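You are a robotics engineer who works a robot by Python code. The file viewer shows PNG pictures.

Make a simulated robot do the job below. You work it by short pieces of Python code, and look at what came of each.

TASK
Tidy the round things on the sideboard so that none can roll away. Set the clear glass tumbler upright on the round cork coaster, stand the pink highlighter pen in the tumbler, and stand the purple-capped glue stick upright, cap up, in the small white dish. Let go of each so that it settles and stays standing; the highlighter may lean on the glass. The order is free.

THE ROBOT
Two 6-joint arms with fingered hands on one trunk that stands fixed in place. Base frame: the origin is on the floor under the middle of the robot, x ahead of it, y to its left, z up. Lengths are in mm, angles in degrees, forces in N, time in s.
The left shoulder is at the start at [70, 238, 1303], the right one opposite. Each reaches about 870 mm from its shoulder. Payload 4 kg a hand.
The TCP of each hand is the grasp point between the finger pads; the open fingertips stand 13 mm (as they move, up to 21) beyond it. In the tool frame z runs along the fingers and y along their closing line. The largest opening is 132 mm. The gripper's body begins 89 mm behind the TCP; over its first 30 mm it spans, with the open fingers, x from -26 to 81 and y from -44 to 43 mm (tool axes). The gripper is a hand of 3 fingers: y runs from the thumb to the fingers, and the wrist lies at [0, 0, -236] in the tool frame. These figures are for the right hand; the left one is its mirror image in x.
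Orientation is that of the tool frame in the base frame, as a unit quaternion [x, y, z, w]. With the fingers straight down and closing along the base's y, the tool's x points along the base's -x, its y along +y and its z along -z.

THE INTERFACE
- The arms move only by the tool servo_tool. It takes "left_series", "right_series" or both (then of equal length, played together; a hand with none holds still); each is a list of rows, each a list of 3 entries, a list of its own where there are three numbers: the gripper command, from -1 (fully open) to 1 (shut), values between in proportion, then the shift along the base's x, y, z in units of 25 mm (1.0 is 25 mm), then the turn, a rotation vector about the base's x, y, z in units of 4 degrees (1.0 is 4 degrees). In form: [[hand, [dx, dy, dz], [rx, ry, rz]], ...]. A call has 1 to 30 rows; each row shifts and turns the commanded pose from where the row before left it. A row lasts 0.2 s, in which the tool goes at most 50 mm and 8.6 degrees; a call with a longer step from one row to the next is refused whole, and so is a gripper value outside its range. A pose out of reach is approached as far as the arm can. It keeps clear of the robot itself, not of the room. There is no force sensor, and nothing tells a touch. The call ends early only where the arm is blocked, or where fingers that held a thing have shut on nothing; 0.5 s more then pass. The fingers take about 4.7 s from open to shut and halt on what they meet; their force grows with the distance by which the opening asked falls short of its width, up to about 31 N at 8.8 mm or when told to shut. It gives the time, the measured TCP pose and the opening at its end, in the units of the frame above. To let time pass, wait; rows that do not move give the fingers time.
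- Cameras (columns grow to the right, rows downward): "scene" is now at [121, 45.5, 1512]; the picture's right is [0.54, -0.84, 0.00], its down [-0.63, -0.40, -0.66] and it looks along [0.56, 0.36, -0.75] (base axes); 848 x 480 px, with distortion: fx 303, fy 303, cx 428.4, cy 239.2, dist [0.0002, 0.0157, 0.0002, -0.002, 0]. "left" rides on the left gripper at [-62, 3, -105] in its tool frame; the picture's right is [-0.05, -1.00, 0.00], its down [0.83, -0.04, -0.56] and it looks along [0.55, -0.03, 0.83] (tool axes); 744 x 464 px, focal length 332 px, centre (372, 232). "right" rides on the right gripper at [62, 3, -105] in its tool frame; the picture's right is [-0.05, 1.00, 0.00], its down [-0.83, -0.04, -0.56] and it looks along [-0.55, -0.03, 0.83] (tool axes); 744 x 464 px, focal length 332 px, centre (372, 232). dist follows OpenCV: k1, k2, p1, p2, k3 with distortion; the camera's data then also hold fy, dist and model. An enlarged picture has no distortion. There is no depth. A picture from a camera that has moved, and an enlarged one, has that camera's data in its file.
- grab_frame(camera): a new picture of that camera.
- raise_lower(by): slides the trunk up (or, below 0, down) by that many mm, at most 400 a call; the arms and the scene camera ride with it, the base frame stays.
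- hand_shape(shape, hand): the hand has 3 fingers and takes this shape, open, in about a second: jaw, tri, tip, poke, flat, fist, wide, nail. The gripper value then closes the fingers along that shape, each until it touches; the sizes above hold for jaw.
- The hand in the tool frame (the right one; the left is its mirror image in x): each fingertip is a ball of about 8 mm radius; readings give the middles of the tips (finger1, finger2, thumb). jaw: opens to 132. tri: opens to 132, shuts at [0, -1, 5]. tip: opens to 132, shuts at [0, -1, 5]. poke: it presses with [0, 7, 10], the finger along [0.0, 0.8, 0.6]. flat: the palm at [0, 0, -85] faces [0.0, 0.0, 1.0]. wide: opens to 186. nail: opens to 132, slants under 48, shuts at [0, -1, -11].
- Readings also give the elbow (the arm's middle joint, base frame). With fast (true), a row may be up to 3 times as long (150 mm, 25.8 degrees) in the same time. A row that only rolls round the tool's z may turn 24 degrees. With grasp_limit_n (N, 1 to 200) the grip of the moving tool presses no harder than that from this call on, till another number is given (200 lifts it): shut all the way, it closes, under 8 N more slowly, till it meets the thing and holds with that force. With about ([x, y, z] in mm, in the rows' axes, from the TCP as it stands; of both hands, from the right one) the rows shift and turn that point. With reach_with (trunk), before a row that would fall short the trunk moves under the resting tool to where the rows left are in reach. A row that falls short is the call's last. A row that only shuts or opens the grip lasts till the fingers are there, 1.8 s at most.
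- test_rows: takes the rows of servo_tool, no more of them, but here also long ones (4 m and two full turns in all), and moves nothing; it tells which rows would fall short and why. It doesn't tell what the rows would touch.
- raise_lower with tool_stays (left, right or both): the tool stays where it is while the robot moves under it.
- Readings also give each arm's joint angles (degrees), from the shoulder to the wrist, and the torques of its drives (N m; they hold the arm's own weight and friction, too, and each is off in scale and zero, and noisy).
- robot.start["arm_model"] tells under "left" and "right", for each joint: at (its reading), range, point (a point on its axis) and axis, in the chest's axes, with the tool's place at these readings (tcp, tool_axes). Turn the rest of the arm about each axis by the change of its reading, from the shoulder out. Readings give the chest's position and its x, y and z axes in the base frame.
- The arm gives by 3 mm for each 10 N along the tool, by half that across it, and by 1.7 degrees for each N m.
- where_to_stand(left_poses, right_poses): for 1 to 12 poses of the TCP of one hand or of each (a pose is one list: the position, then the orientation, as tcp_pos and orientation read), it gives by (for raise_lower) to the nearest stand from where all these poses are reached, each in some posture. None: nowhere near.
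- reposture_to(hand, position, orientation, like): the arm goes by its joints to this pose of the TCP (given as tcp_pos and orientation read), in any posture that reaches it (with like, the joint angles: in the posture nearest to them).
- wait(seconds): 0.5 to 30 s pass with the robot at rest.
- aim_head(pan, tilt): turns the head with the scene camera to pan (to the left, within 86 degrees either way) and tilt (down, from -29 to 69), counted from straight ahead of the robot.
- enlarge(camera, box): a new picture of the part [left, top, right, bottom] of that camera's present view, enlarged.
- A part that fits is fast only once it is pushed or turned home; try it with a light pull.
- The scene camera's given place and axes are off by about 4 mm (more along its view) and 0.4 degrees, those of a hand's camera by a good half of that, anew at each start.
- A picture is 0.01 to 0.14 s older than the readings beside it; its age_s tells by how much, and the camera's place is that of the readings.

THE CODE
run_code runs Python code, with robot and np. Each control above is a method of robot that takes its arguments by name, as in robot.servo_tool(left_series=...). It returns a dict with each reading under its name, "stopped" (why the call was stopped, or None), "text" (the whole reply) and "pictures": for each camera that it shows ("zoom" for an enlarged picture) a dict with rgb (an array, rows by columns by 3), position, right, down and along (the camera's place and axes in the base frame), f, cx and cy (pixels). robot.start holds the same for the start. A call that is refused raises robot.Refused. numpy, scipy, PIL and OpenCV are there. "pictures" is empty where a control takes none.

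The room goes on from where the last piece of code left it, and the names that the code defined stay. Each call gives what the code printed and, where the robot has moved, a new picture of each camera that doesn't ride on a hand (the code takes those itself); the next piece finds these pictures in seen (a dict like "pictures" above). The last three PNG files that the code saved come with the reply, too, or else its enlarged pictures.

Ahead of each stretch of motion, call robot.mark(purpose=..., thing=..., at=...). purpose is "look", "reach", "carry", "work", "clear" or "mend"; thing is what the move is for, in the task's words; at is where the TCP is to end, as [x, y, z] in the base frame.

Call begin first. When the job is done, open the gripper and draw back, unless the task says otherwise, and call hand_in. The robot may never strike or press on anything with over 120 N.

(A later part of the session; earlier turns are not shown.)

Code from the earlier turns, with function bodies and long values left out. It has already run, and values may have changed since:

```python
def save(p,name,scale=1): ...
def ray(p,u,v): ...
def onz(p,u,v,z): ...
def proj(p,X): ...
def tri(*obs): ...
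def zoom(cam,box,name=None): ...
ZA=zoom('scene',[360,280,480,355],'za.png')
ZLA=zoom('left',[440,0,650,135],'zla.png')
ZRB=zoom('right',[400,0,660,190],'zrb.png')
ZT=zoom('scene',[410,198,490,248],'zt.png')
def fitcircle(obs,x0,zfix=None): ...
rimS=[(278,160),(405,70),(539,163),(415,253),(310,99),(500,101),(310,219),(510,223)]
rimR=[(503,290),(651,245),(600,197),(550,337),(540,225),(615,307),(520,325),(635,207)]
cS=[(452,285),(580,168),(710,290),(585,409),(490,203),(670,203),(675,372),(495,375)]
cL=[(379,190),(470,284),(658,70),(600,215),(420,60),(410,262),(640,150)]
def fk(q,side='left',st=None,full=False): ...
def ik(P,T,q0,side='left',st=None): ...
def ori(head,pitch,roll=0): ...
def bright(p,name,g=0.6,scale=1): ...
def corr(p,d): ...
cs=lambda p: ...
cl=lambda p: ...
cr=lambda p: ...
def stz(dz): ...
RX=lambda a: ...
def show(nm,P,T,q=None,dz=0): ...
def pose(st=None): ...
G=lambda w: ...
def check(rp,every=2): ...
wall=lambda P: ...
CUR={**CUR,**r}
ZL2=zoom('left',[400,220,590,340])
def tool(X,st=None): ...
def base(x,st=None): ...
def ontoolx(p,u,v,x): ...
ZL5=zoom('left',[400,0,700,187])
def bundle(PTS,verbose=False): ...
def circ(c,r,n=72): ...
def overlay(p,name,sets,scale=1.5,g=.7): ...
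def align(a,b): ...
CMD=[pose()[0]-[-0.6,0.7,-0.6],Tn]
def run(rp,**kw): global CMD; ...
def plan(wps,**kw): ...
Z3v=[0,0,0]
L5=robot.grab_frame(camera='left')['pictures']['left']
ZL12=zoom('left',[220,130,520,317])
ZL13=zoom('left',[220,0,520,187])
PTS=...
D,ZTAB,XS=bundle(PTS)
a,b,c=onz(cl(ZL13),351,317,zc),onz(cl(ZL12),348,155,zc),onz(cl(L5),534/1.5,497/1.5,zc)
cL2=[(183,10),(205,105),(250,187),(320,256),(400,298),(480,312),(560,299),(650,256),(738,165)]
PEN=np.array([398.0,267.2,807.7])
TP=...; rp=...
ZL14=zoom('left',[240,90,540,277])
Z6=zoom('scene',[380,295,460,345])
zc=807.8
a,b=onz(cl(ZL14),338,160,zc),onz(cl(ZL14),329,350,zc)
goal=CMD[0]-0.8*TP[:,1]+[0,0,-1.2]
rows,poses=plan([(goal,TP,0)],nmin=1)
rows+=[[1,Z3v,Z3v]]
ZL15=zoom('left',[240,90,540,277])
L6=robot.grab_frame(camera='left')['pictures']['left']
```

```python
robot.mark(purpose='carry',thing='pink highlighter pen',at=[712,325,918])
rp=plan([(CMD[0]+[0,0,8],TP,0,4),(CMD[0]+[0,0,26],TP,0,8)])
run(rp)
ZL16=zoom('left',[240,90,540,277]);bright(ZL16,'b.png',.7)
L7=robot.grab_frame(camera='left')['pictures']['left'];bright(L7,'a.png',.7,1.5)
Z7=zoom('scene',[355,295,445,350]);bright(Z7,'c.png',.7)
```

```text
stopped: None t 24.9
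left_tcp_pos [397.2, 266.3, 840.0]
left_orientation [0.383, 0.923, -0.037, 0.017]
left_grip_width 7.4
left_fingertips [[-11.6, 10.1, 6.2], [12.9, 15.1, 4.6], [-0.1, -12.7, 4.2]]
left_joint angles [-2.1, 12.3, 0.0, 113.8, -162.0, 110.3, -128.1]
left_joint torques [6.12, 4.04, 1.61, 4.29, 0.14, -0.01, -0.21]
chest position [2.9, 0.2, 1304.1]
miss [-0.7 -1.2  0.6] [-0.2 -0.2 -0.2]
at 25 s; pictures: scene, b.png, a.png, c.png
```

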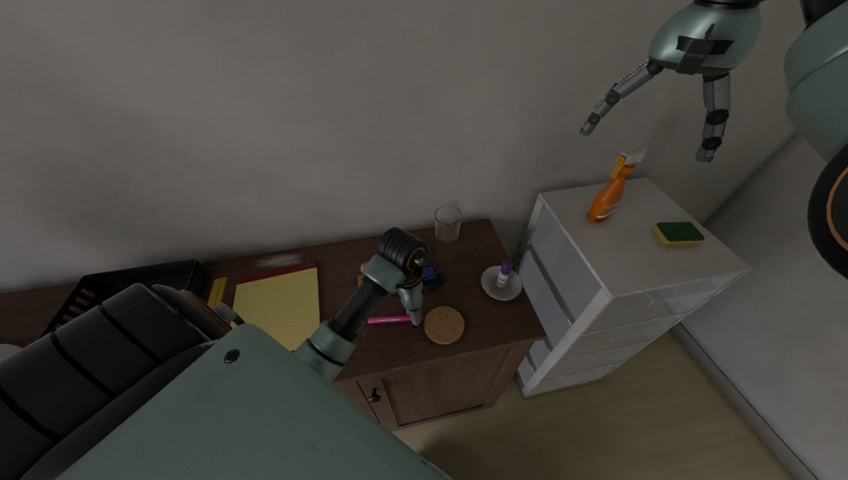

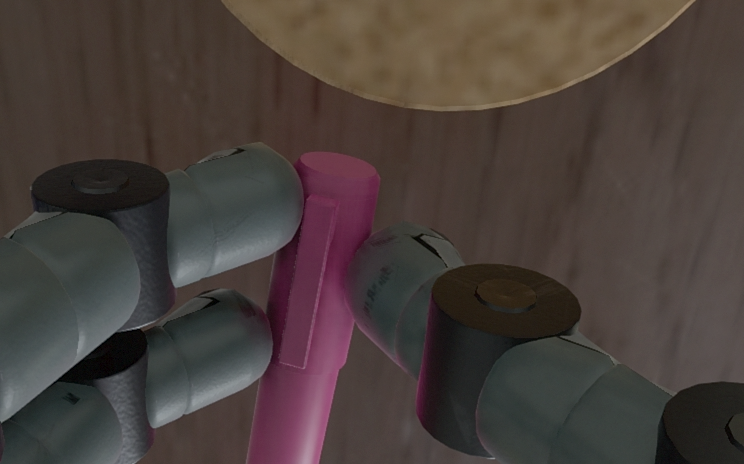

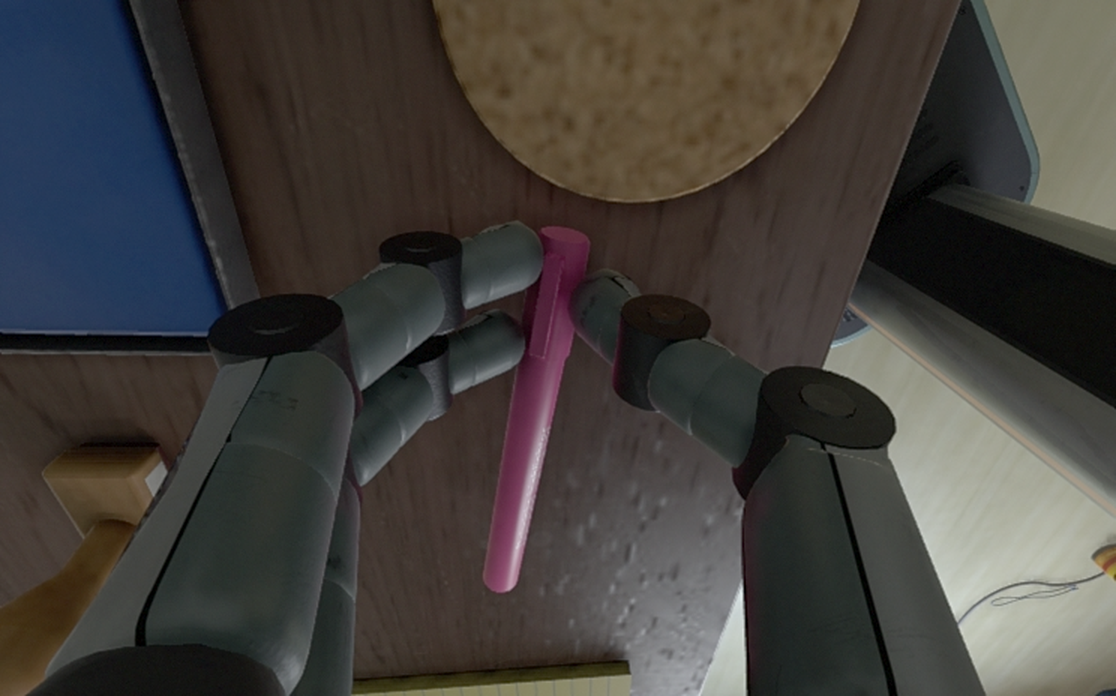

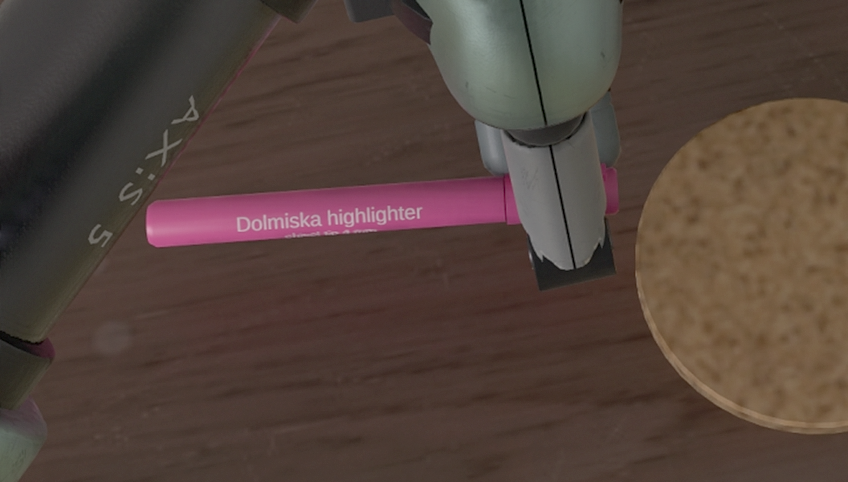

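```python
tail=tri((cl(L7),501/1.5,577/1.5),(cs(Z7),149,224));cap=tri((cl(ZL16),337,165),(cs(Z7),617,190));print(tail,cap)
PT,PC=tool(tail[0]),tool(cap[0]);print(PT,PC,np.linalg.norm(PT-PC))
print('rim',fitcircle([(cs(ZT),rimS),(cr(ZRB),rimR)],[700,350,890,40])[0])
print('tumbler base',fitcircle([(cs(ZT),[(292,380),(330,423),(390,440),(450,428),(492,395)]),(cl(ZL5),[(385,3),(420,21),(470,28),(520,18),(550,2)])],[700,350,795,30],ZTAB))
TUM=np.array([694.5,351.5,812.])
TI=ori(-8,80,3)
ax=TI@(PC-PT);ax/=np.linalg.norm(ax);print('lean',np.degrees(np.arccos(ax[2])),np.degrees(np.arctan2(ax[1],ax[0])))
goal=TUM+[-3,3,104]-TI@PT
rp=plan([([470,283,915],RX(-3)@ori(-35,22,0),0,26),([630,315,1012],ori(-17,60,2),0,28),(goal,TI,0,22)],w=6);check(rp,2)
for P,T in rp[1]: print('tail',P+T@PT,round(wall(P+T@[-12,45,-12])))
q=CUR['left_joint angles']
for dz in (0,50,104): q=show('down',goal-[0,0,dz],TI)
```

```text
(array([327.8, 354.4, 832.6]), [0.2, 0.2]) (array([406.3, 253. , 832.4]), [0.9, 0.9])
[111.6  13.3   0. ] [-15.4  -2.5   8.7] 128.27517055454516
rim [693.4 351.9 892.6  39.6]
tumbler base (array([693.2, 351.8, 801.1,  34.2]), array([ 0.1, -0. , -0.3, -0.8,  0.3, -0.6,  0.5,  0.2, -0.2,  0.8,  0. ]))
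lean 17.15368076650722 -44.47089055922184
0 [400.4 268.  842.8] [  -2   13    0  114 -160  110 -127] dq 2 err 0.0
2 [421.7 272.7 868.3] [  -1   20    0  116 -149  106 -119] dq 7 err 0.0
4 [456.9 280.3 903.8] [   0   29    0  117 -137   95 -109] dq 6 err 0.0
6 [497.3 288.5 936.6] [   1   36    0  117 -132   83 -104] dq 6 err 0.0
8 [543.6 297.6 969.8] [   2   38    0  115 -131   72 -100] dq 6 err 0.0
10 [591.6 307.  997.6] [   5   37    0  112 -133   61  -99] dq 5 err 0.0
12 [ 636.6  316.4 1013.6] [   7   32    0  107 -138   50 -100] dq 6 err 0.0
14 [ 678.1  325.8 1022.5] [   9   26    0   99 -141   36 -104] dq 7 err 0.0
16 [ 704.6  332.1 1025.1] [  12   22    0   93 -141   26 -109] dq 4 err 0.0
17 [ 707.8  332.8 1025.1] [  12   22    0   92 -140   25 -110] dq 1 err 0.0
18 rows; max step 29.133674108528695 5.869612779521183
every row is in reach
left fingertips at the last pose, as now bent (base frame): [[717.0, 342.0, 1036.0], [713.0, 348.0, 1013.0], [710.0, 320.0, 1024.0]]
tail [330.1 355.3 834.2] 287
tail [336.2 355.  839.2] 280
tail [347.3 354.3 847.1] 268
tail [362.5 353.1 856.1] 253
tail [379.8 351.8 864.3] 238
tail [399.3 350.7 871.9] 221
tail [421.7 349.6 880.1] 204
tail [446.8 348.6 888.7] 186
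tail [474.1 347.8 897.2] 167
tail [502.8 347.3 904.8] 147
tail [532.3 347.1 910.9] 129
tail [561.9 347.3 914.8] 111
tail [590.8 348.  915.9] 93
tail [619.6 349.1 916.5] 77
tail [648.4 350.8 917. ] 61
tail [672.4 352.7 916.8] 49
tail [686.8 354.  916.3] 41
tail [691.5 354.5 916. ] 39
down [  12   22    0   92 -141   25 -110] err 0.0
down [  11   19    0   85 -130   19 -124] err 0.0
down [  12   17    0   75 -104   14 -154] err 0.0
at 25 s; pictures: scene
```

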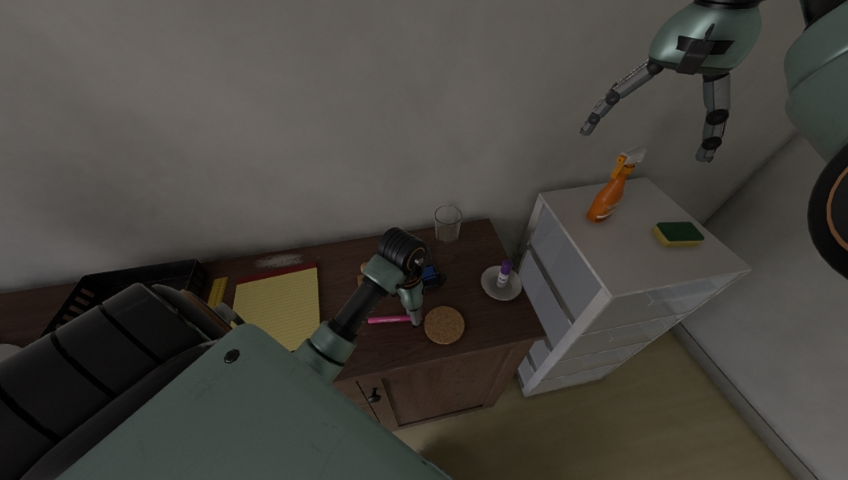

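```python
robot.mark(purpose='carry',thing='pink highlighter pen',at=[708,333,921])
run(rp)
L8=robot.grab_frame(camera='left')['pictures']['left']
overlay(cl(L8),'a.png',[circ([693.4,351.9,892.6],39.6),circ([693.4,351.9,812],32),base([PT,PC])])
ZL17=zoom('left',[240,90,540,277]);bright(ZL17,'b.png',.7)
Z8=zoom('scene',[365,145,535,250]);bright(Z8,'c.png',.7)
```

```text
stopped: None t 29.5
left_tcp_pos [707.3, 333.0, 1023.3]
left_orientation [0.07, 0.762, -0.027, 0.643]
left_grip_width 7.4
left_fingertips [[-11.6, 10.1, 6.2], [12.9, 15.1, 4.6], [-0.1, -12.7, 4.2]]
left_joint angles [11.8, 21.9, 0.0, 92.2, -141.3, 24.4, -109.2]
left_joint torques [10.14, 7.45, 1.59, 4.95, 0.03, -0.79, -0.22]
chest position [3.7, 0.5, 1303.0]
miss [-0.5  0.2 -1.8] [-0.2 -0.1  0.4]
at 30 s; pictures: scene, a.png, b.png, c.png
```

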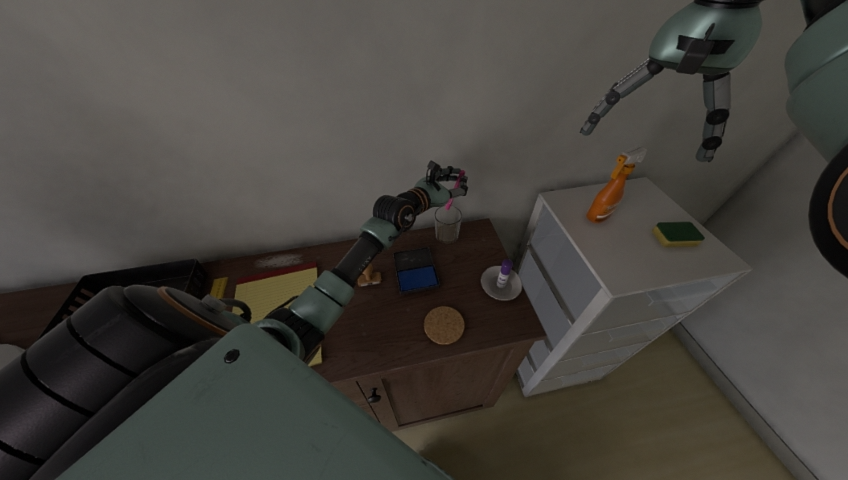

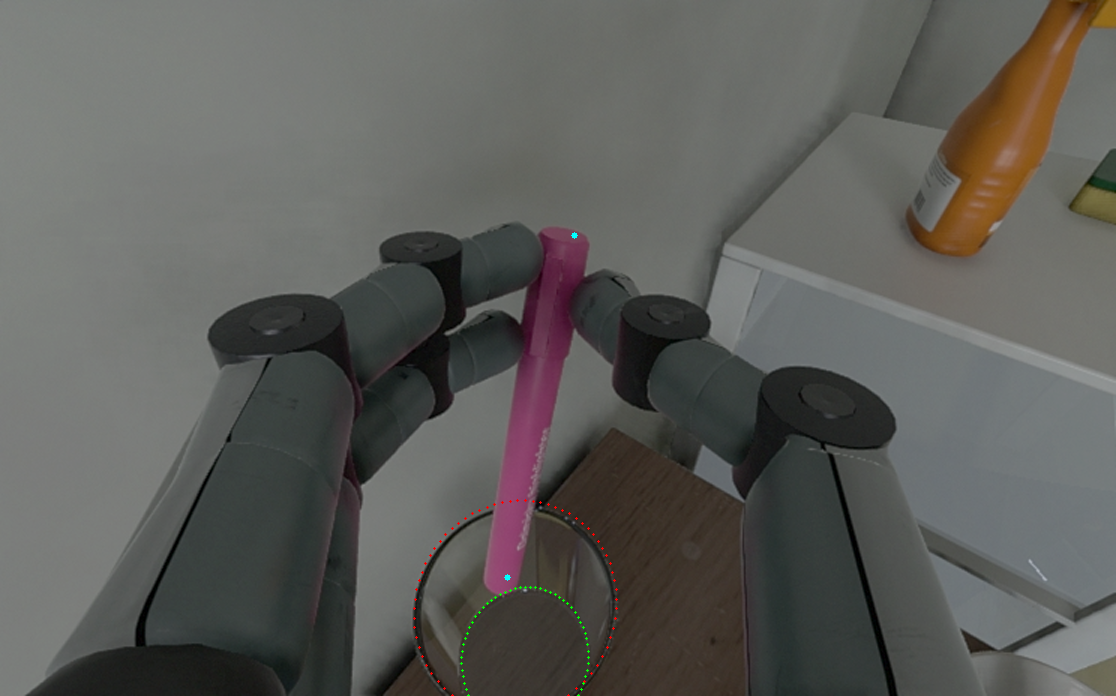

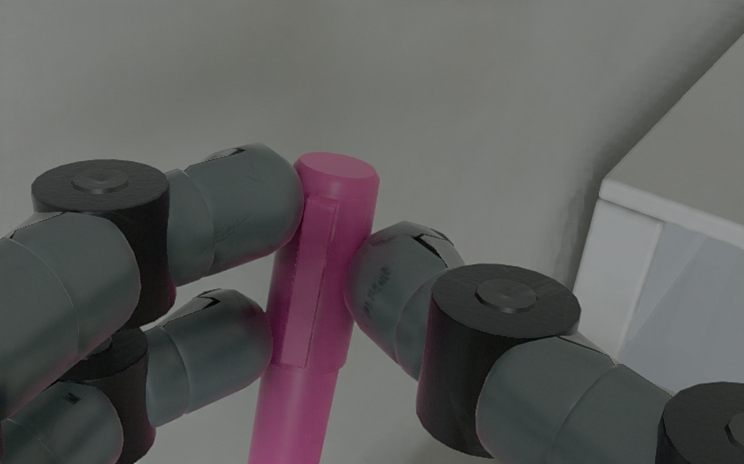

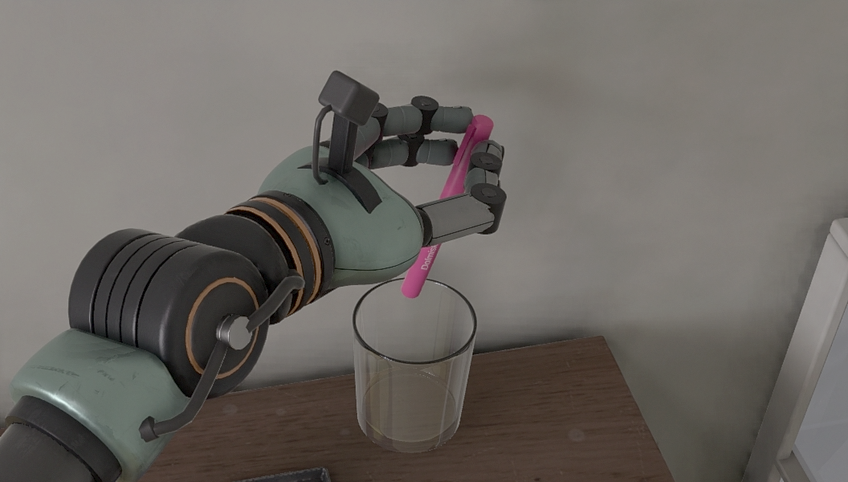

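```python
ZL18=zoom('left',[250,320,480,464])
goal=CMD[0]+[3.5,-4,-101]
rp=plan([(goal+[-1,1,14],TI,0,18),(goal,TI,0,5)])
t=robot.test_rows(left_series=rp[0])['text'];print(t)
if 'short' not in t:
    run(rp)
    L9=robot.grab_frame(camera='left')['pictures']['left']
    overlay(cl(L9),'a.png',[circ([693.4,351.9,892.6],39.6),circ([693.4,351.9,812],32),base([PT,PC])])
    ZL19=zoom('left',[240,90,540,277]);bright(ZL19,'b.png',.7)
    Z9=zoom('scene',[400,180,510,250]);bright(Z9,'c.png',.7)
    print(base([PT,PC]))
```

```text
every row is in reach
left fingertips at the last pose, as now bent (base frame): [[720.0, 338.0, 935.0], [716.0, 344.0, 912.0], [713.0, 316.0, 923.0]]
stopped: None t 32.0
left_tcp_pos [710.1, 329.2, 924.7]
left_orientation [0.071, 0.762, -0.028, 0.643]
left_grip_width 7.4
left_fingertips [[-11.6, 10.1, 6.2], [12.9, 15.1, 4.6], [-0.1, -12.7, 4.2]]
left_joint angles [12.4, 16.3, 0.0, 74.4, -105.1, 13.9, -153.2]
left_joint torques [9.65, 5.95, 1.42, 4.63, 0.13, -0.35, -0.26]
chest position [3.7, 0.5, 1303.0]
miss [-1.2  0.4  0.6] [-0.2 -0.1  0.2]
[[693.9 350.4 815.5]
 [720.7 324.4 938.2]]
at 32 s; pictures: scene, a.png, b.png, c.png
```

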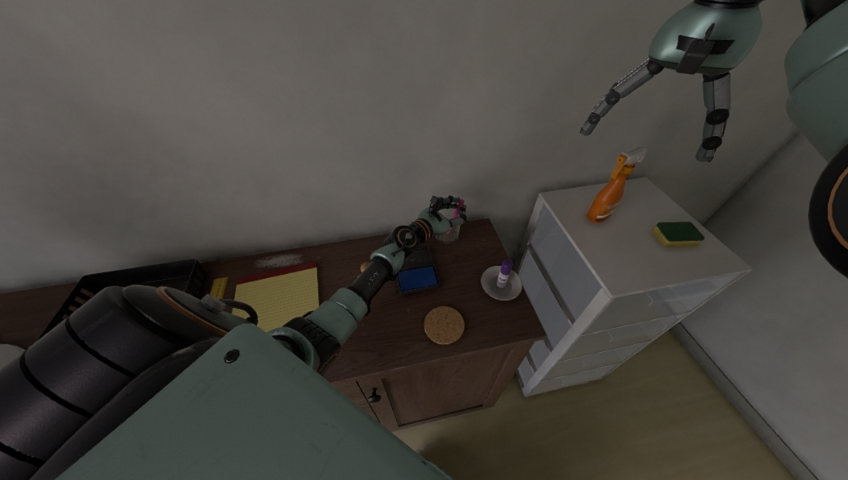

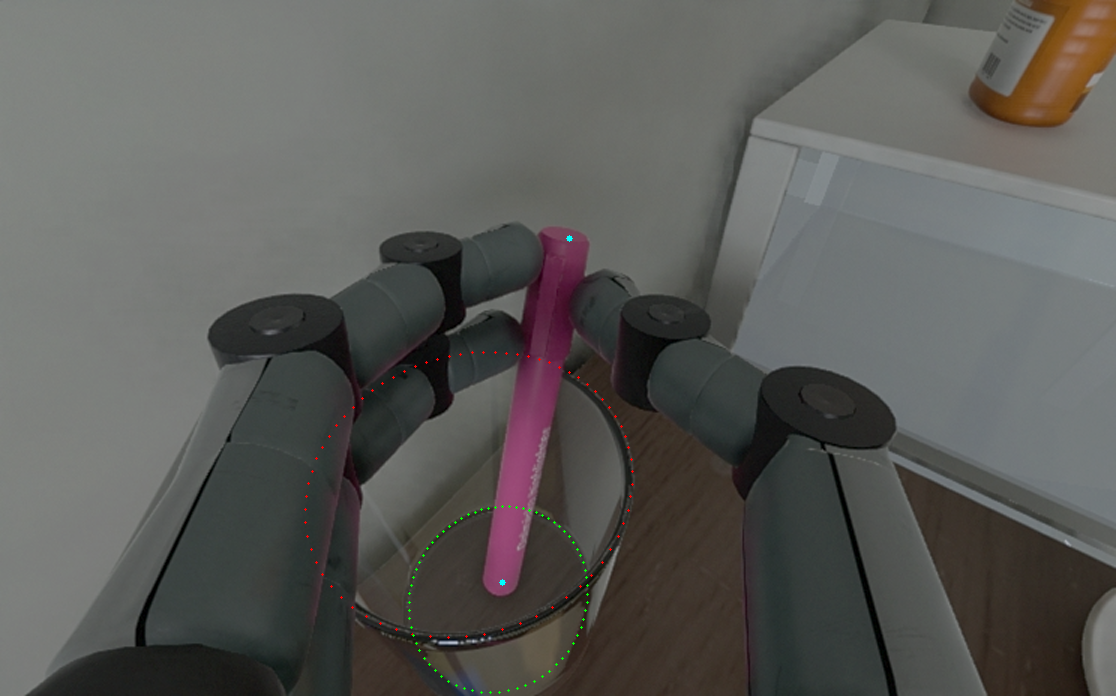

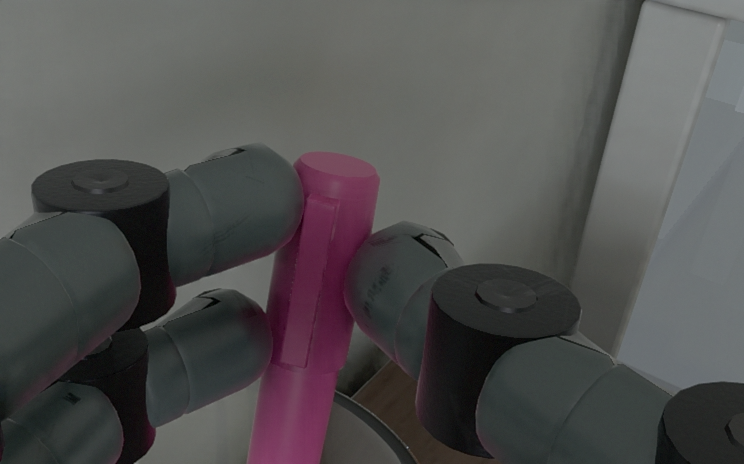

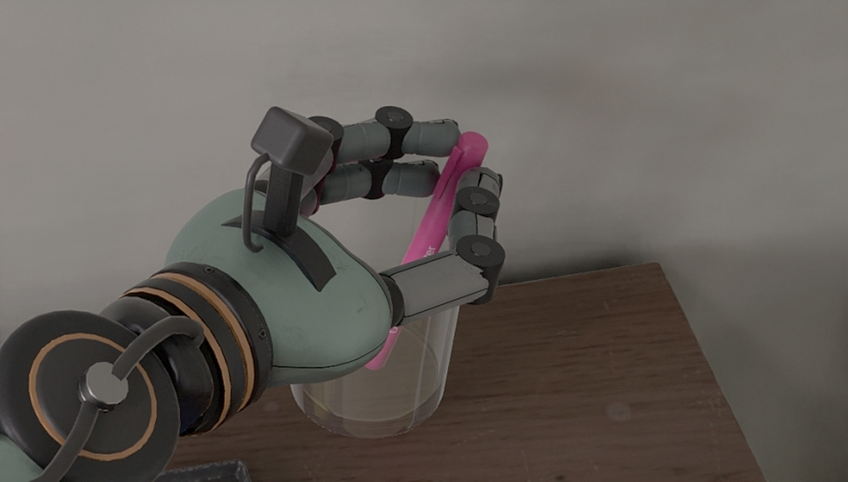

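```python
rows,poses=plan([(CMD[0]+[0,0,-1.5],TI,0)],nmin=1)
rows+=[[G(38),Z3v,Z3v]]
robot.mark(purpose='clear',thing='pink highlighter pen',at=[711,329,923])
run((rows,poses))
L10=robot.grab_frame(camera='left')['pictures']['left']
overlay(cl(L10),'a.png',[circ([692,351.9,892.6],39.6),circ([692,351.9,812],32)])
Z10=zoom('scene',[400,180,510,250]);bright(Z10,'c.png',.7)
```

```text
stopped: None t 33.5
left_tcp_pos [710.9, 328.7, 921.2]
left_orientation [0.07, 0.762, -0.027, 0.643]
left_grip_width 36.5
left_fingertips [[-11.5, 27.3, 6.2], [11.7, 27.0, 5.3], [-0.4, -27.6, 3.8]]
left_joint angles [12.3, 16.2, 0.0, 74.2, -104.2, 13.8, -154.2]
left_joint torques [10.76, 6.67, 1.3, 5.06, 0.15, -0.36, -0.27]
chest position [3.8, 0.5, 1303.0]
miss [-0.4 -0.1 -1.4] [-0.2 -0.1  0.4]
at 34 s; pictures: scene, a.png, c.png
```

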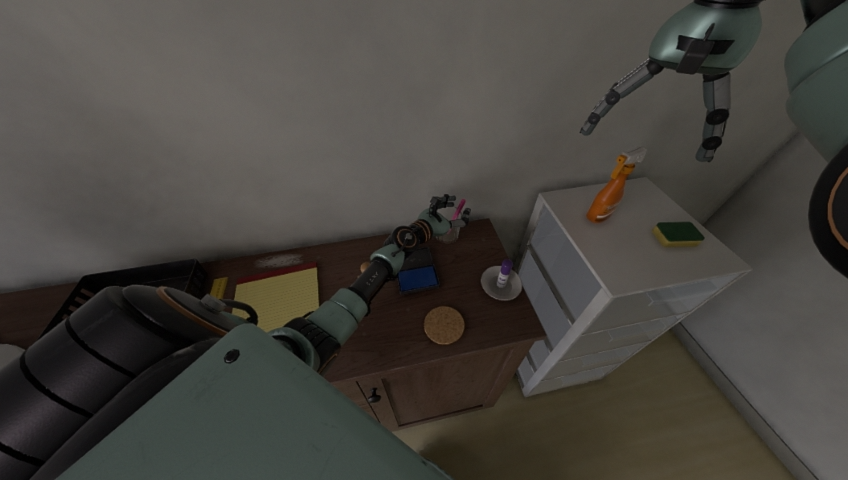

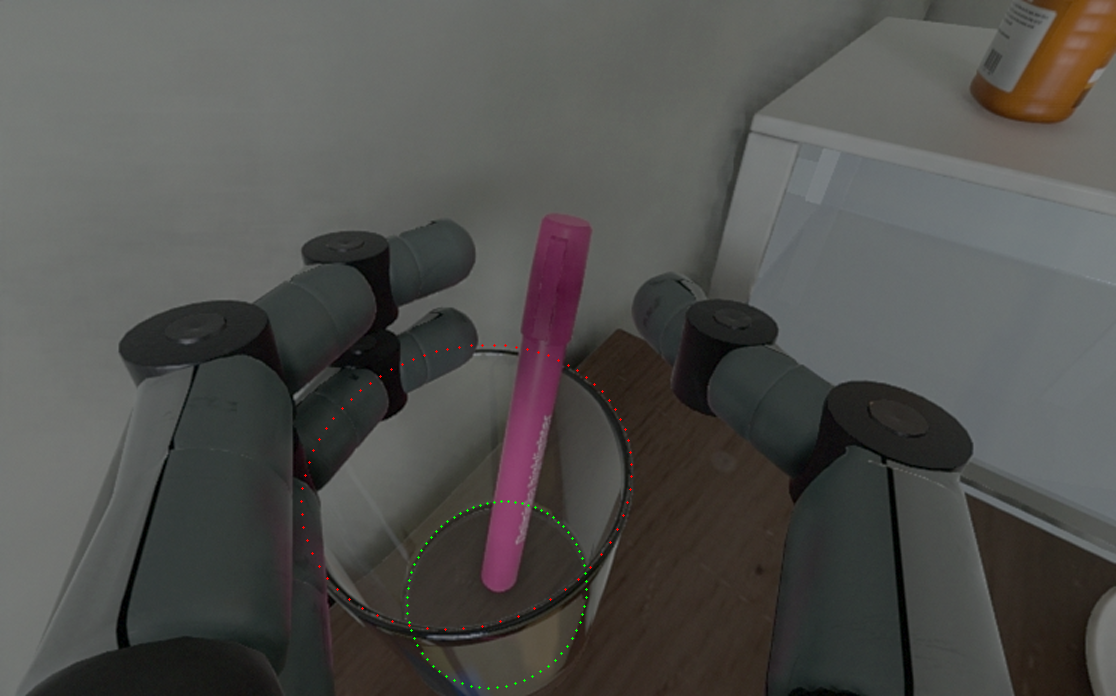

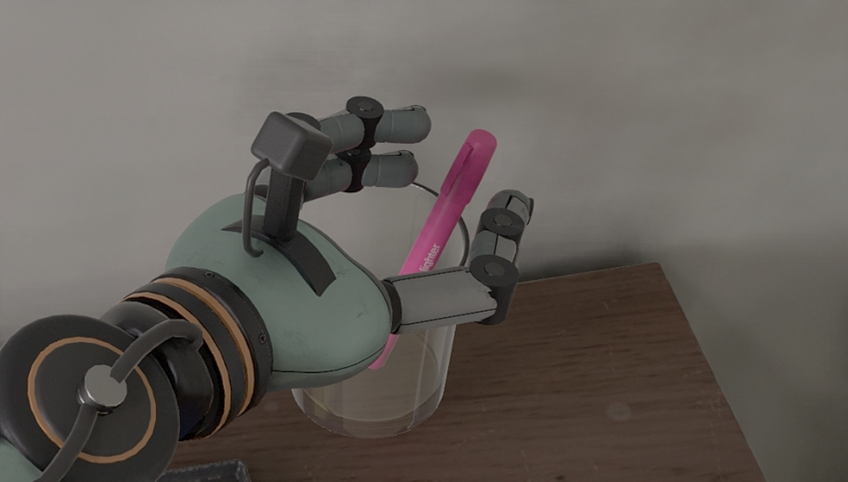

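```python
ZL20=zoom('left',[170,220,490,440]);bright(ZL20,'a.png',.7,1.5)
r10=[(u/1.5,v/1.5) for u,v in [(490,350),(580,373),(615,413),(633,475),(620,543),(590,590),(530,628),(450,644),(380,630),(335,593)]]
print(fitcircle([(cl(L10),r10),(cs(ZT),rimS)],[693,352,892,40]))
print(fitcircle([(cl(L10),r10)],[693,352,892,40],892)[0])
CB=XS[6].copy();print(CB)
TUM=np.array([692.3,351.5,801.])
TT=ori(-1,60)
goal=TUM+[1,-1,59]-TT@[0,-.6,5];print(goal)
rp=plan([([goal[0],goal[1]-1,921],TT,98,3.3),(goal,TT,98,14)],w=6);check(rp,1)
```

```text
(array([689.4, 351. , 894.9,  39.4]), array([-2.2, -0.9, -1.7, -1.2,  0.2,  1.3,  1.1,  1. ,  0.8, -0.2, -1.5,
        1.8,  1.5, -0.7, -0.1,  1.6, -1.6,  0.8]))
[689.9 351.3 892.   39.8]
[837.2 274.7 801.1]
[689.  351.2 862.5]
0 [710.7 329.4 922.6] [  12   16    0   75 -110   15 -148] dq 6 err 0.0
1 [708.8 331.2 922.6] [  12   17    0   77 -121   16 -137] dq 11 err 0.0
2 [705.7 334.  922.6] [  12   17    0   79 -134   19 -123] dq 14 err 0.0
3 [702.2 337.1 922.5] [  11   17    0   82 -144   23 -112] dq 11 err 0.0
4 [699.1 340.  922.4] [  11   18    0   84 -150   27 -105] dq 7 err 0.0
5 [696.3 342.6 922.3] [  12   18    0   85 -154   31 -100] dq 5 err 0.0
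6 [693.9 344.8 922.1] [  12   18    0   86 -156   34  -97] dq 3 err 0.0
7 [691.9 346.7 921.9] [  12   18    0   87 -158   37  -95] dq 3 err 0.0
8 [690.4 348.3 921.7] [  12   18    0   87 -159   39  -94] dq 2 err 0.0
9 [689.4 349.4 921.4] [  13   18    0   88 -159   40  -93] dq 1 err 0.0
10 [689.  350.1 921.1] [  13   18    0   88 -159   40  -93] dq 0 err 0.0
11 [689.  350.5 917.5] [  13   18    0   87 -159   40  -93] dq 1 err 0.0
12 [689.  350.8 906.1] [  12   18    0   85 -159   38  -94] dq 2 err 0.0
13 [689.  351.  889.8] [  12   17    0   83 -158   35  -96] dq 3 err 0.0
14 [689.  351.1 874.5] [  12   17    0   80 -157   33  -97] dq 3 err 0.0
15 [689.  351.2 865.4] [  13   16    0   78 -157   31  -98] dq 2 err 0.0
16 [689.  351.2 862.5] [  13   16    0   77 -157   31  -99] dq 1 err 0.0
17 rows; max step 16.325821199281513 3.346707812156564
every row is in reach
left fingertips at the last pose, as now bent (base frame): [[700.0, 378.0, 870.0], [687.0, 378.0, 850.0], [692.0, 323.0, 861.0]]
at 34 s; pictures: scene, a.png
```

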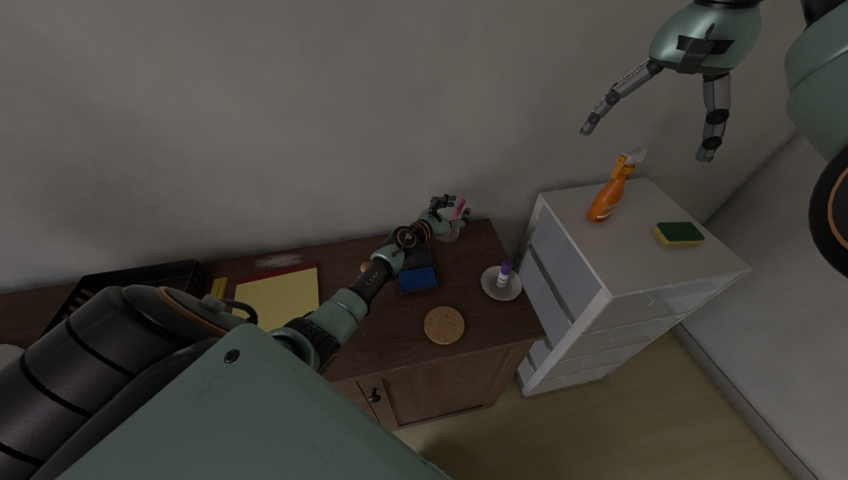

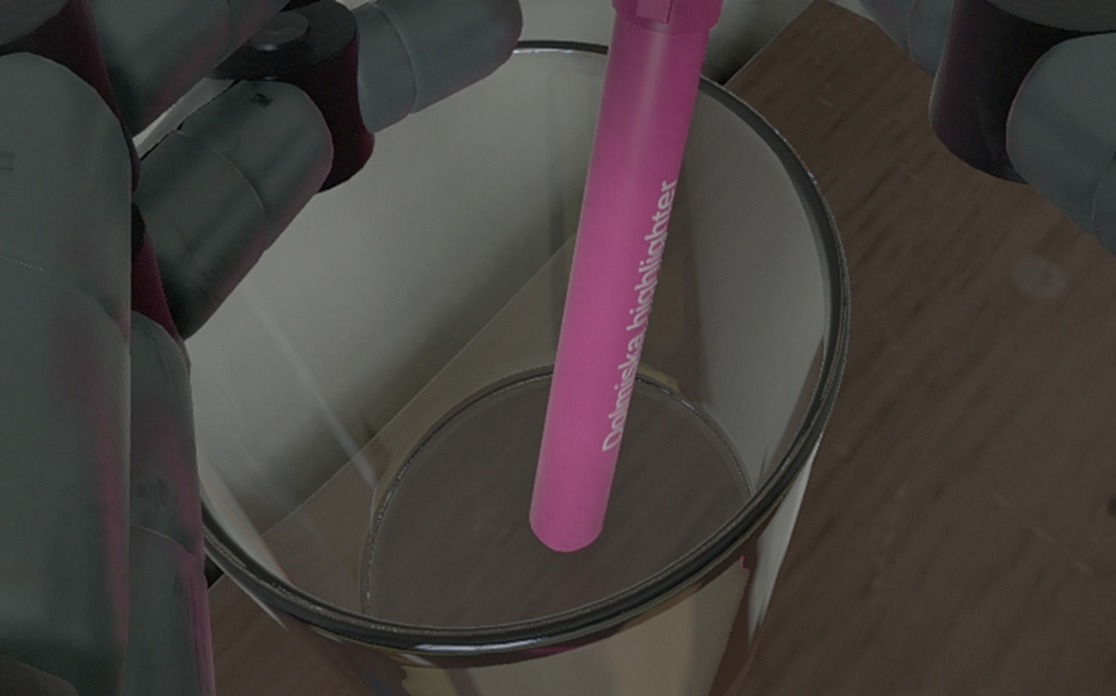

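```python
TUM=np.array([691.5,351.4,801.])
goal=TUM+[1,-1,59]-TT@[0,-.6,5]
rp=plan([([goal[0],goal[1]-1,922],TT,98,3.3),(goal,TT,98,14)],w=6)
robot.mark(purpose='reach',thing='clear glass tumbler',at=goal.round().tolist())
run(rp)
L11=robot.grab_frame(camera='left')['pictures']['left']
overlay(cl(L11),'a.png',[circ([691.5,351.4,892.6],39.6),circ([691.5,351.4,812],32),base(CUR['left_fingertips'])])
Z11=zoom('scene',[400,180,510,250]);bright(Z11,'c.png',.7)
print(base(CUR['left_fingertips']))
```

```text
stopped: None t 37.3
left_tcp_pos [686.7, 349.6, 861.4]
left_orientation [0.006, 0.865, -0.002, 0.503]
left_grip_width 95.3
left_fingertips [[-11.8, 55.9, 5.3], [11.7, 56.0, 5.6], [0.4, -58.1, 4.7]]
left_joint angles [12.2, 15.8, 0.0, 77.6, -157.7, 30.0, -98.2]
left_joint torques [9.62, 5.81, 1.25, 5.2, -0.19, -0.7, -0.22]
chest position [3.7, 0.5, 1303.0]
miss [-1.5 -1.5 -1.1] [ 0.1 -0.4  0.3]
[[697.8 405.3 869.2]
 [686.5 405.6 848.6]
 [689.9 291.5 858.6]]
at 37 s; pictures: scene, a.png, c.png
```

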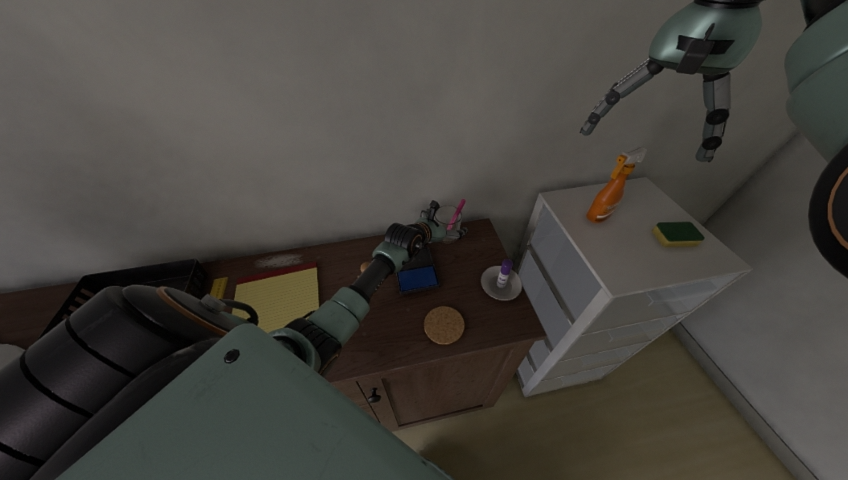

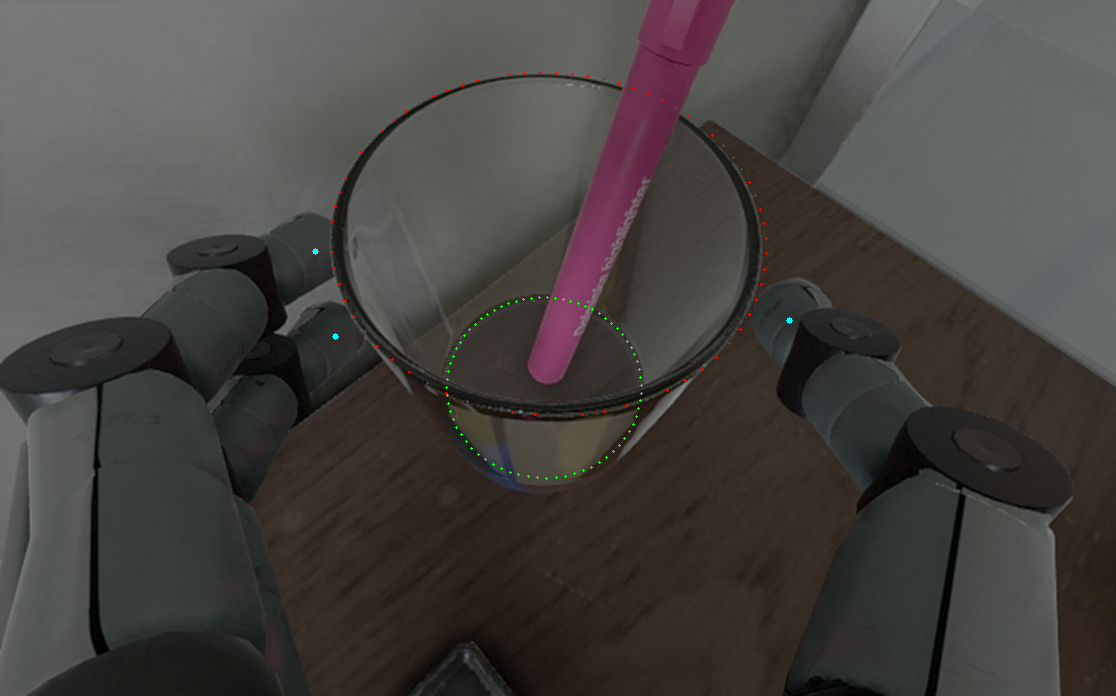

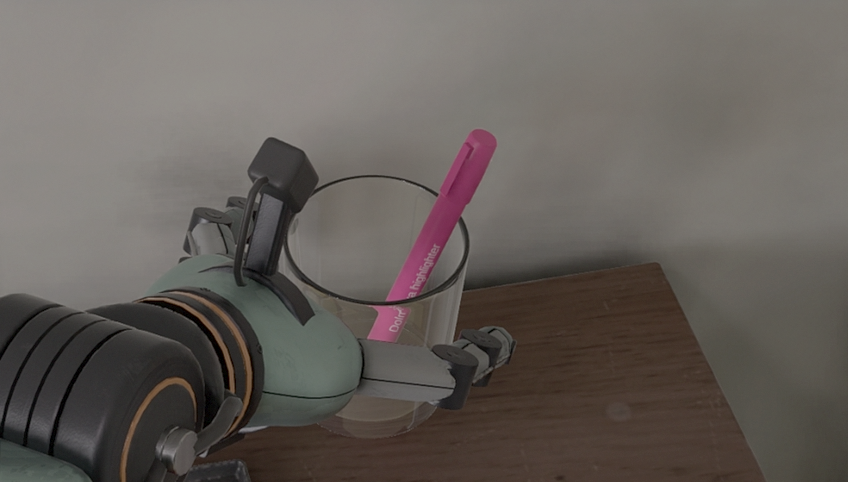

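```python
rows,poses=plan([(CMD[0]+[1,3,0],TT,0)],nmin=2)
rows+=[[1,Z3v,Z3v]]
run((rows,poses),grasp_limit_n=16)
STU=dict(CUR);CMDT=[CMD[0].copy(),CMD[1].copy()]
L12=robot.grab_frame(camera='left')['pictures']['left']
overlay(cl(L12),'a.png',[circ([691.5,352,892.6],39.6),circ([691.5,352,812],32),base(CUR['left_fingertips'])])
print(base(CUR['left_fingertips']))
TB=(np.array([692.5,353,801])-CMD[0])@TT
TC=ori(-28,60);COA=np.array([430.8,203.3,805.5])
goal=COA+[0,0,22]-TC@TB
rp=plan([(CMD[0]+[-8,-5,26],ori(-2,60),0,10),([590,290,908],ori(-13,60),0,20),(goal,TC,0,20)],w=4);check(rp,1)
```

```text
stopped: None t 38.4
left_tcp_pos [688.1, 353.0, 861.0]
left_orientation [0.006, 0.864, -0.001, 0.503]
left_grip_width 79.8
left_fingertips [[-12.0, 46.2, 5.0], [11.3, 45.1, 5.6], [-0.5, -48.1, 3.9]]
left_joint angles [12.3, 16.2, 0.0, 77.4, -157.1, 29.8, -98.5]
left_joint torques [10.18, 5.83, 1.27, 4.91, -0.02, -0.73, -0.24]
chest position [3.7, 0.4, 1303.0]
miss [-1.1 -1.1 -1.5] [ 0.2 -0.4  0.3]
[[698.9 399.  869.2]
 [687.9 398.2 848.6]
 [691.2 304.9 859.3]]
0 [689.1 354.1 864.4] [  13   17    0   78 -156   31  -99] dq 1 err 0.0
1 [688.6 353.7 869.9] [  13   17    0   79 -156   32  -98] dq 1 err 0.0
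2 [686.5 352.4 878.4] [  12   17    0   81 -157   34  -97] dq 2 err 0.0
3 [682.7 350.  886.5] [  11   18    0   83 -157   35  -97] dq 2 err 0.0
4 [676.6 346.1 891.9] [  10   18    0   86 -156   36  -97] dq 2 err 0.0
5 [664.5 338.  896.9] [   8   19    0   89 -155   38  -97] dq 4 err 0.0
6 [647.7 326.8 901.2] [   5   20    0   94 -153   39  -98] dq 4 err 0.0
7 [628.4 314.1 904.8] [   1   21    0   98 -152   40  -99] dq 5 err 0.0
8 [608.7 301.4 907.1] [  -2   21    0  103 -150   40 -100] dq 4 err 0.0
9 [590.6 290.3 908. ] [  -5   22    0  106 -148   40 -101] dq 3 err 0.0
10 [574.  280.8 907.9] [  -8   23    0  109 -147   40 -102] dq 3 err 0.0
11 [557.4 271.3 907.6] [ -11   23    0  111 -146   40 -103] dq 3 err 0.0
12 [540.6 262.  907. ] [ -14   23    0  114 -145   39 -104] dq 3 err 0.0
13 [523.7 252.8 906. ] [ -17   24    0  116 -144   39 -105] dq 3 err 0.0
14 [506.6 243.8 904.5] [ -20   24    0  118 -143   38 -106] dq 3 err 0.0
15 [489.4 235.  902.4] [ -22   24    0  120 -142   37 -108] dq 3 err 0.0
16 [472.1 226.4 899.6] [ -25   24    0  122 -141   36 -110] dq 3 err 0.0
17 [454.6 217.9 896. ] [ -28   24    0  124 -139   35 -113] dq 3 err 0.0
18 [440.  211.1 892.3] [ -31   23    0  124 -138   34 -116] dq 3 err 0.0
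19 [431.2 207.1 889.9] [ -32   23    0  125 -137   33 -118] dq 2 err 0.0
20 [428.3 205.8 889. ] [ -33   23    0  125 -137   33 -118] dq 1 err 0.0
21 rows; max step 23.54598162684344 2.361086214225255
every row is in reach
left fingertips at the last pose, as now bent (base frame): [[458.0, 240.0, 897.0], [447.0, 244.0, 876.0], [409.0, 161.0, 887.0]]
at 39 s; pictures: scene, a.png
```

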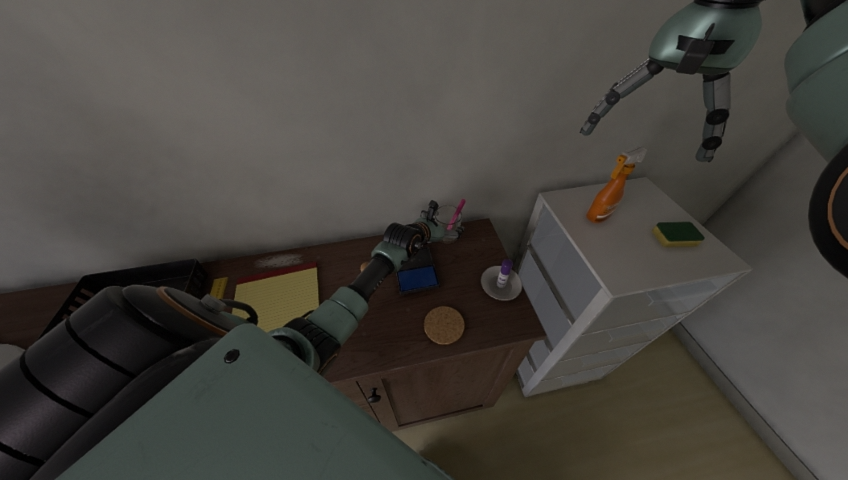

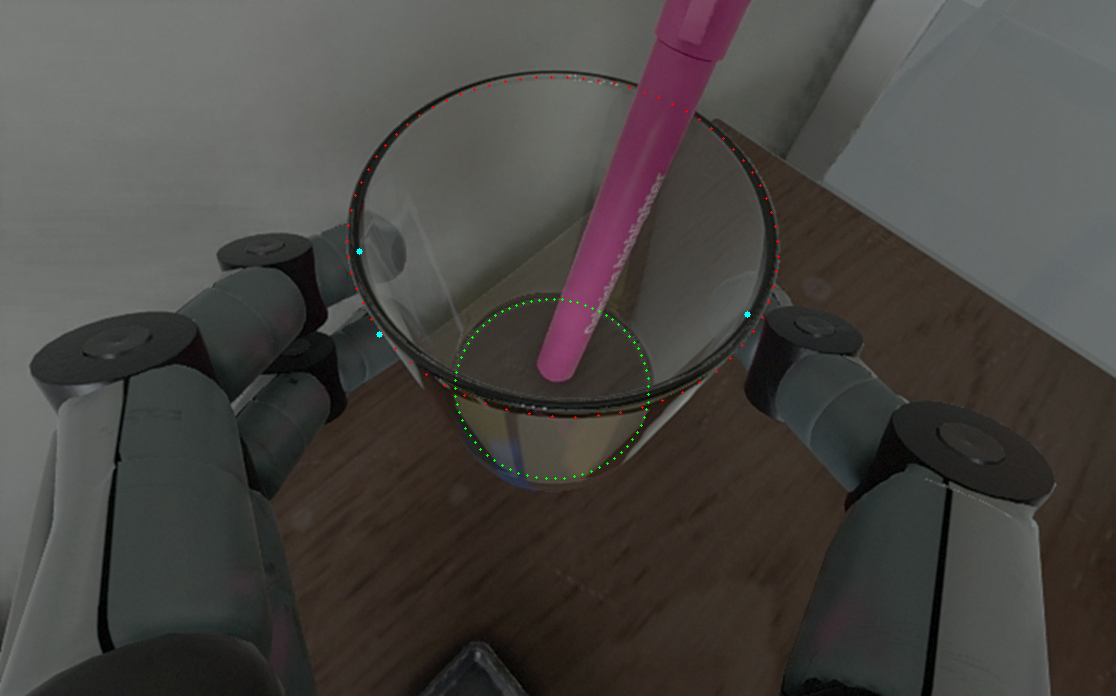

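```python
robot.mark(purpose='carry',thing='clear glass tumbler',at=[428,206,867])
run(rp)
L13=robot.grab_frame(camera='left')['pictures']['left']
RT=tool([692.3,351.8,892.6],STU);BT=tool([692.3,351.8,801],STU)
print(base([RT,BT]))
overlay(cl(L13),'a.png',[circ(base(RT),39.6),circ(base(BT),34.5),circ(COA,50)])
Z13=zoom('scene',[385,270,505,355]);overlay(cs(Z13),'c.png',[circ(base(RT),39.6),circ(base(BT),34.5),circ(COA,50)])
```

```text
stopped: None t 43.1
left_tcp_pos [427.9, 205.6, 889.4]
left_orientation [0.207, 0.84, -0.121, 0.486]
left_grip_width 68.7
left_fingertips [[-11.6, 42.0, 4.7], [11.5, 40.9, 4.9], [-0.1, -45.0, 4.5]]
left_joint angles [-32.9, 21.8, 0.0, 124.7, -136.9, 33.1, -119.2]
left_joint torques [0.46, 4.27, 1.14, 5.64, 0.58, -1.18, -0.28]
chest position [2.7, 0.9, 1304.8]
miss [-0.4 -0.2  0.4] [-0.2 -0.1  0.2]
[[431.3 202.7 921. ]
 [430.7 202.4 829.4]]
at 43 s; pictures: scene, a.png, c.png
```

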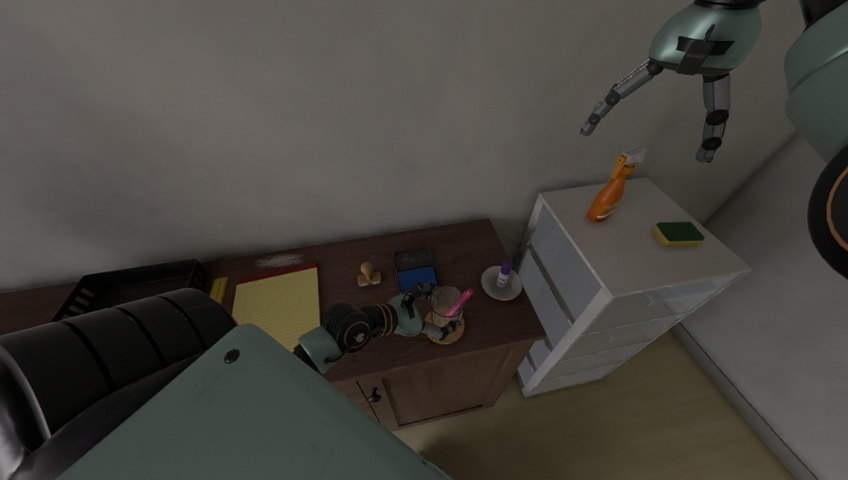

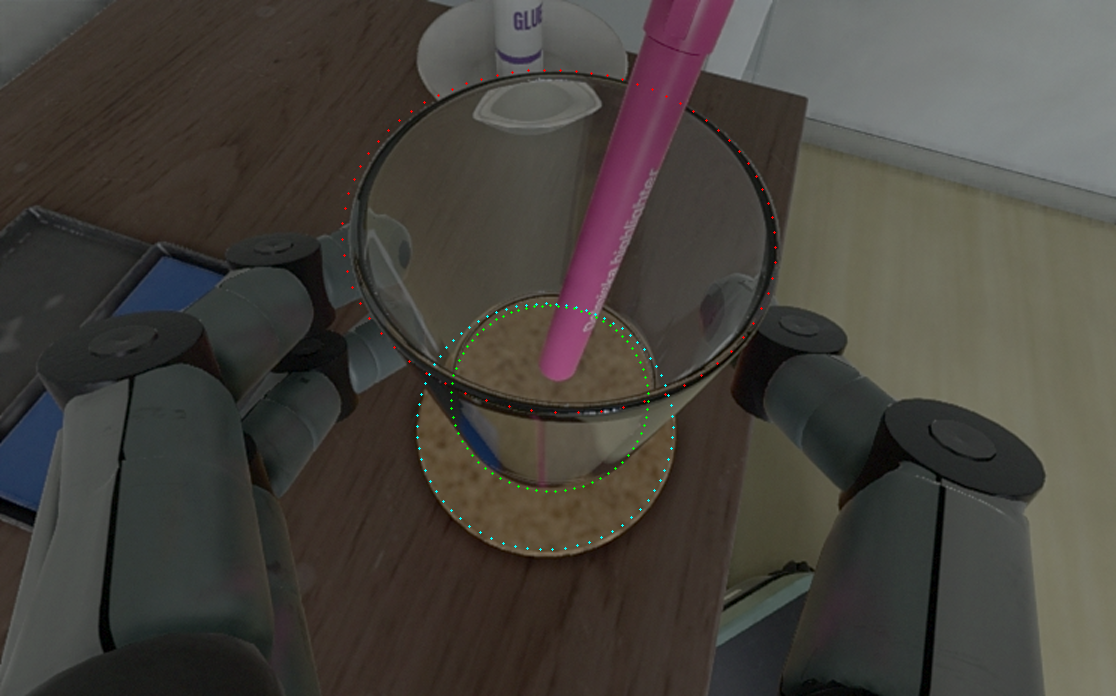

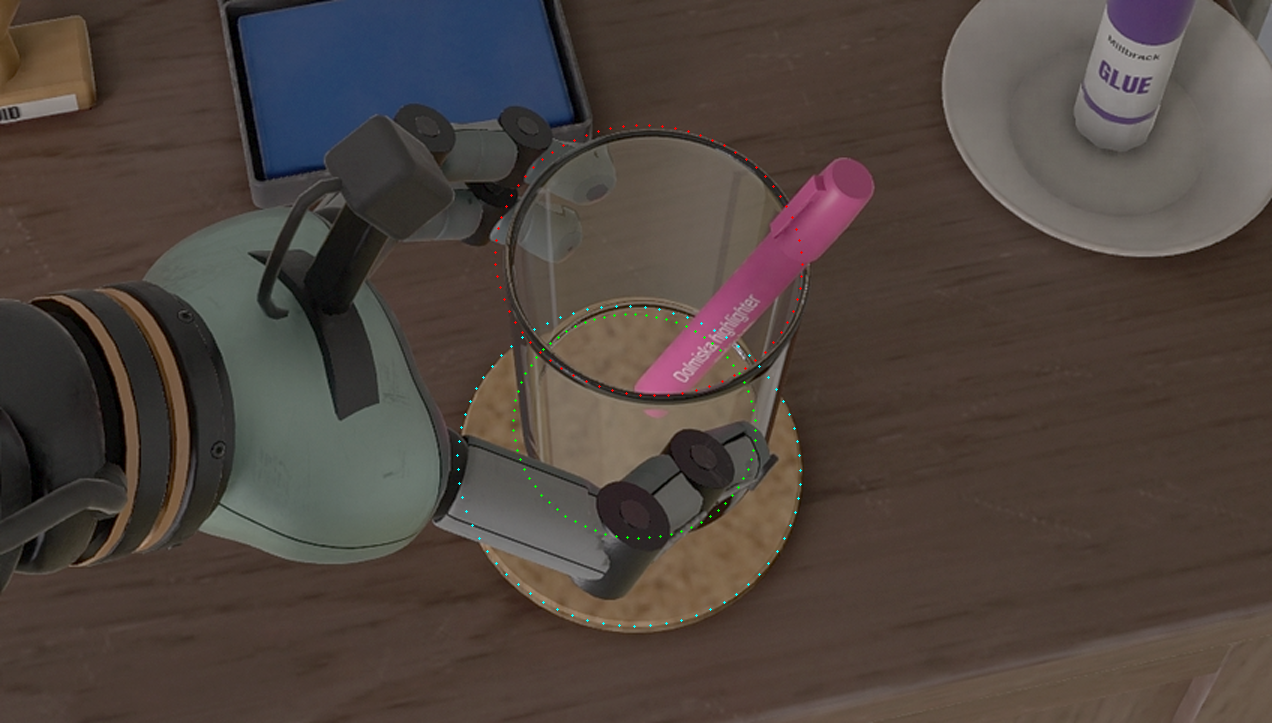

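```python
goal=CMD[0]+[-0.7,1.2,-23.6]
rp=plan([(goal+[0,0,5],TC,0,8),(goal,TC,0,2.5)])
run(rp)
L14=robot.grab_frame(camera='left')['pictures']['left']
print(base([RT,BT]))
overlay(cl(L14),'a.png',[circ(base(RT),39.6),circ(base(BT),34.5),circ(COA,50)])
Z14=zoom('scene',[385,270,505,355]);overlay(cs(Z14),'c.png',[circ(COA+[0,0,91.5],39.6),circ(COA,34.5),circ(COA,50)])
```

```text
stopped: None t 44.6
left_tcp_pos [426.9, 206.4, 868.7]
left_orientation [0.206, 0.84, -0.119, 0.487]
left_grip_width 68.7
left_fingertips [[-11.6, 42.0, 4.7], [11.5, 40.9, 4.9], [-0.1, -45.0, 4.5]]
left_joint angles [-32.4, 19.9, 0.0, 120.6, -132.9, 31.3, -125.6]
left_joint torques [-1.37, 5.41, 1.59, 4.54, 0.36, -0.59, -0.15]
chest position [2.3, 0.5, 1304.9]
miss [-0.7 -0.6  3.3] [-0.1 -0.2  0.5]
[[430.3 203.5 900.3]
 [429.8 203.3 808.7]]
at 45 s; pictures: scene, a.png, c.png
```

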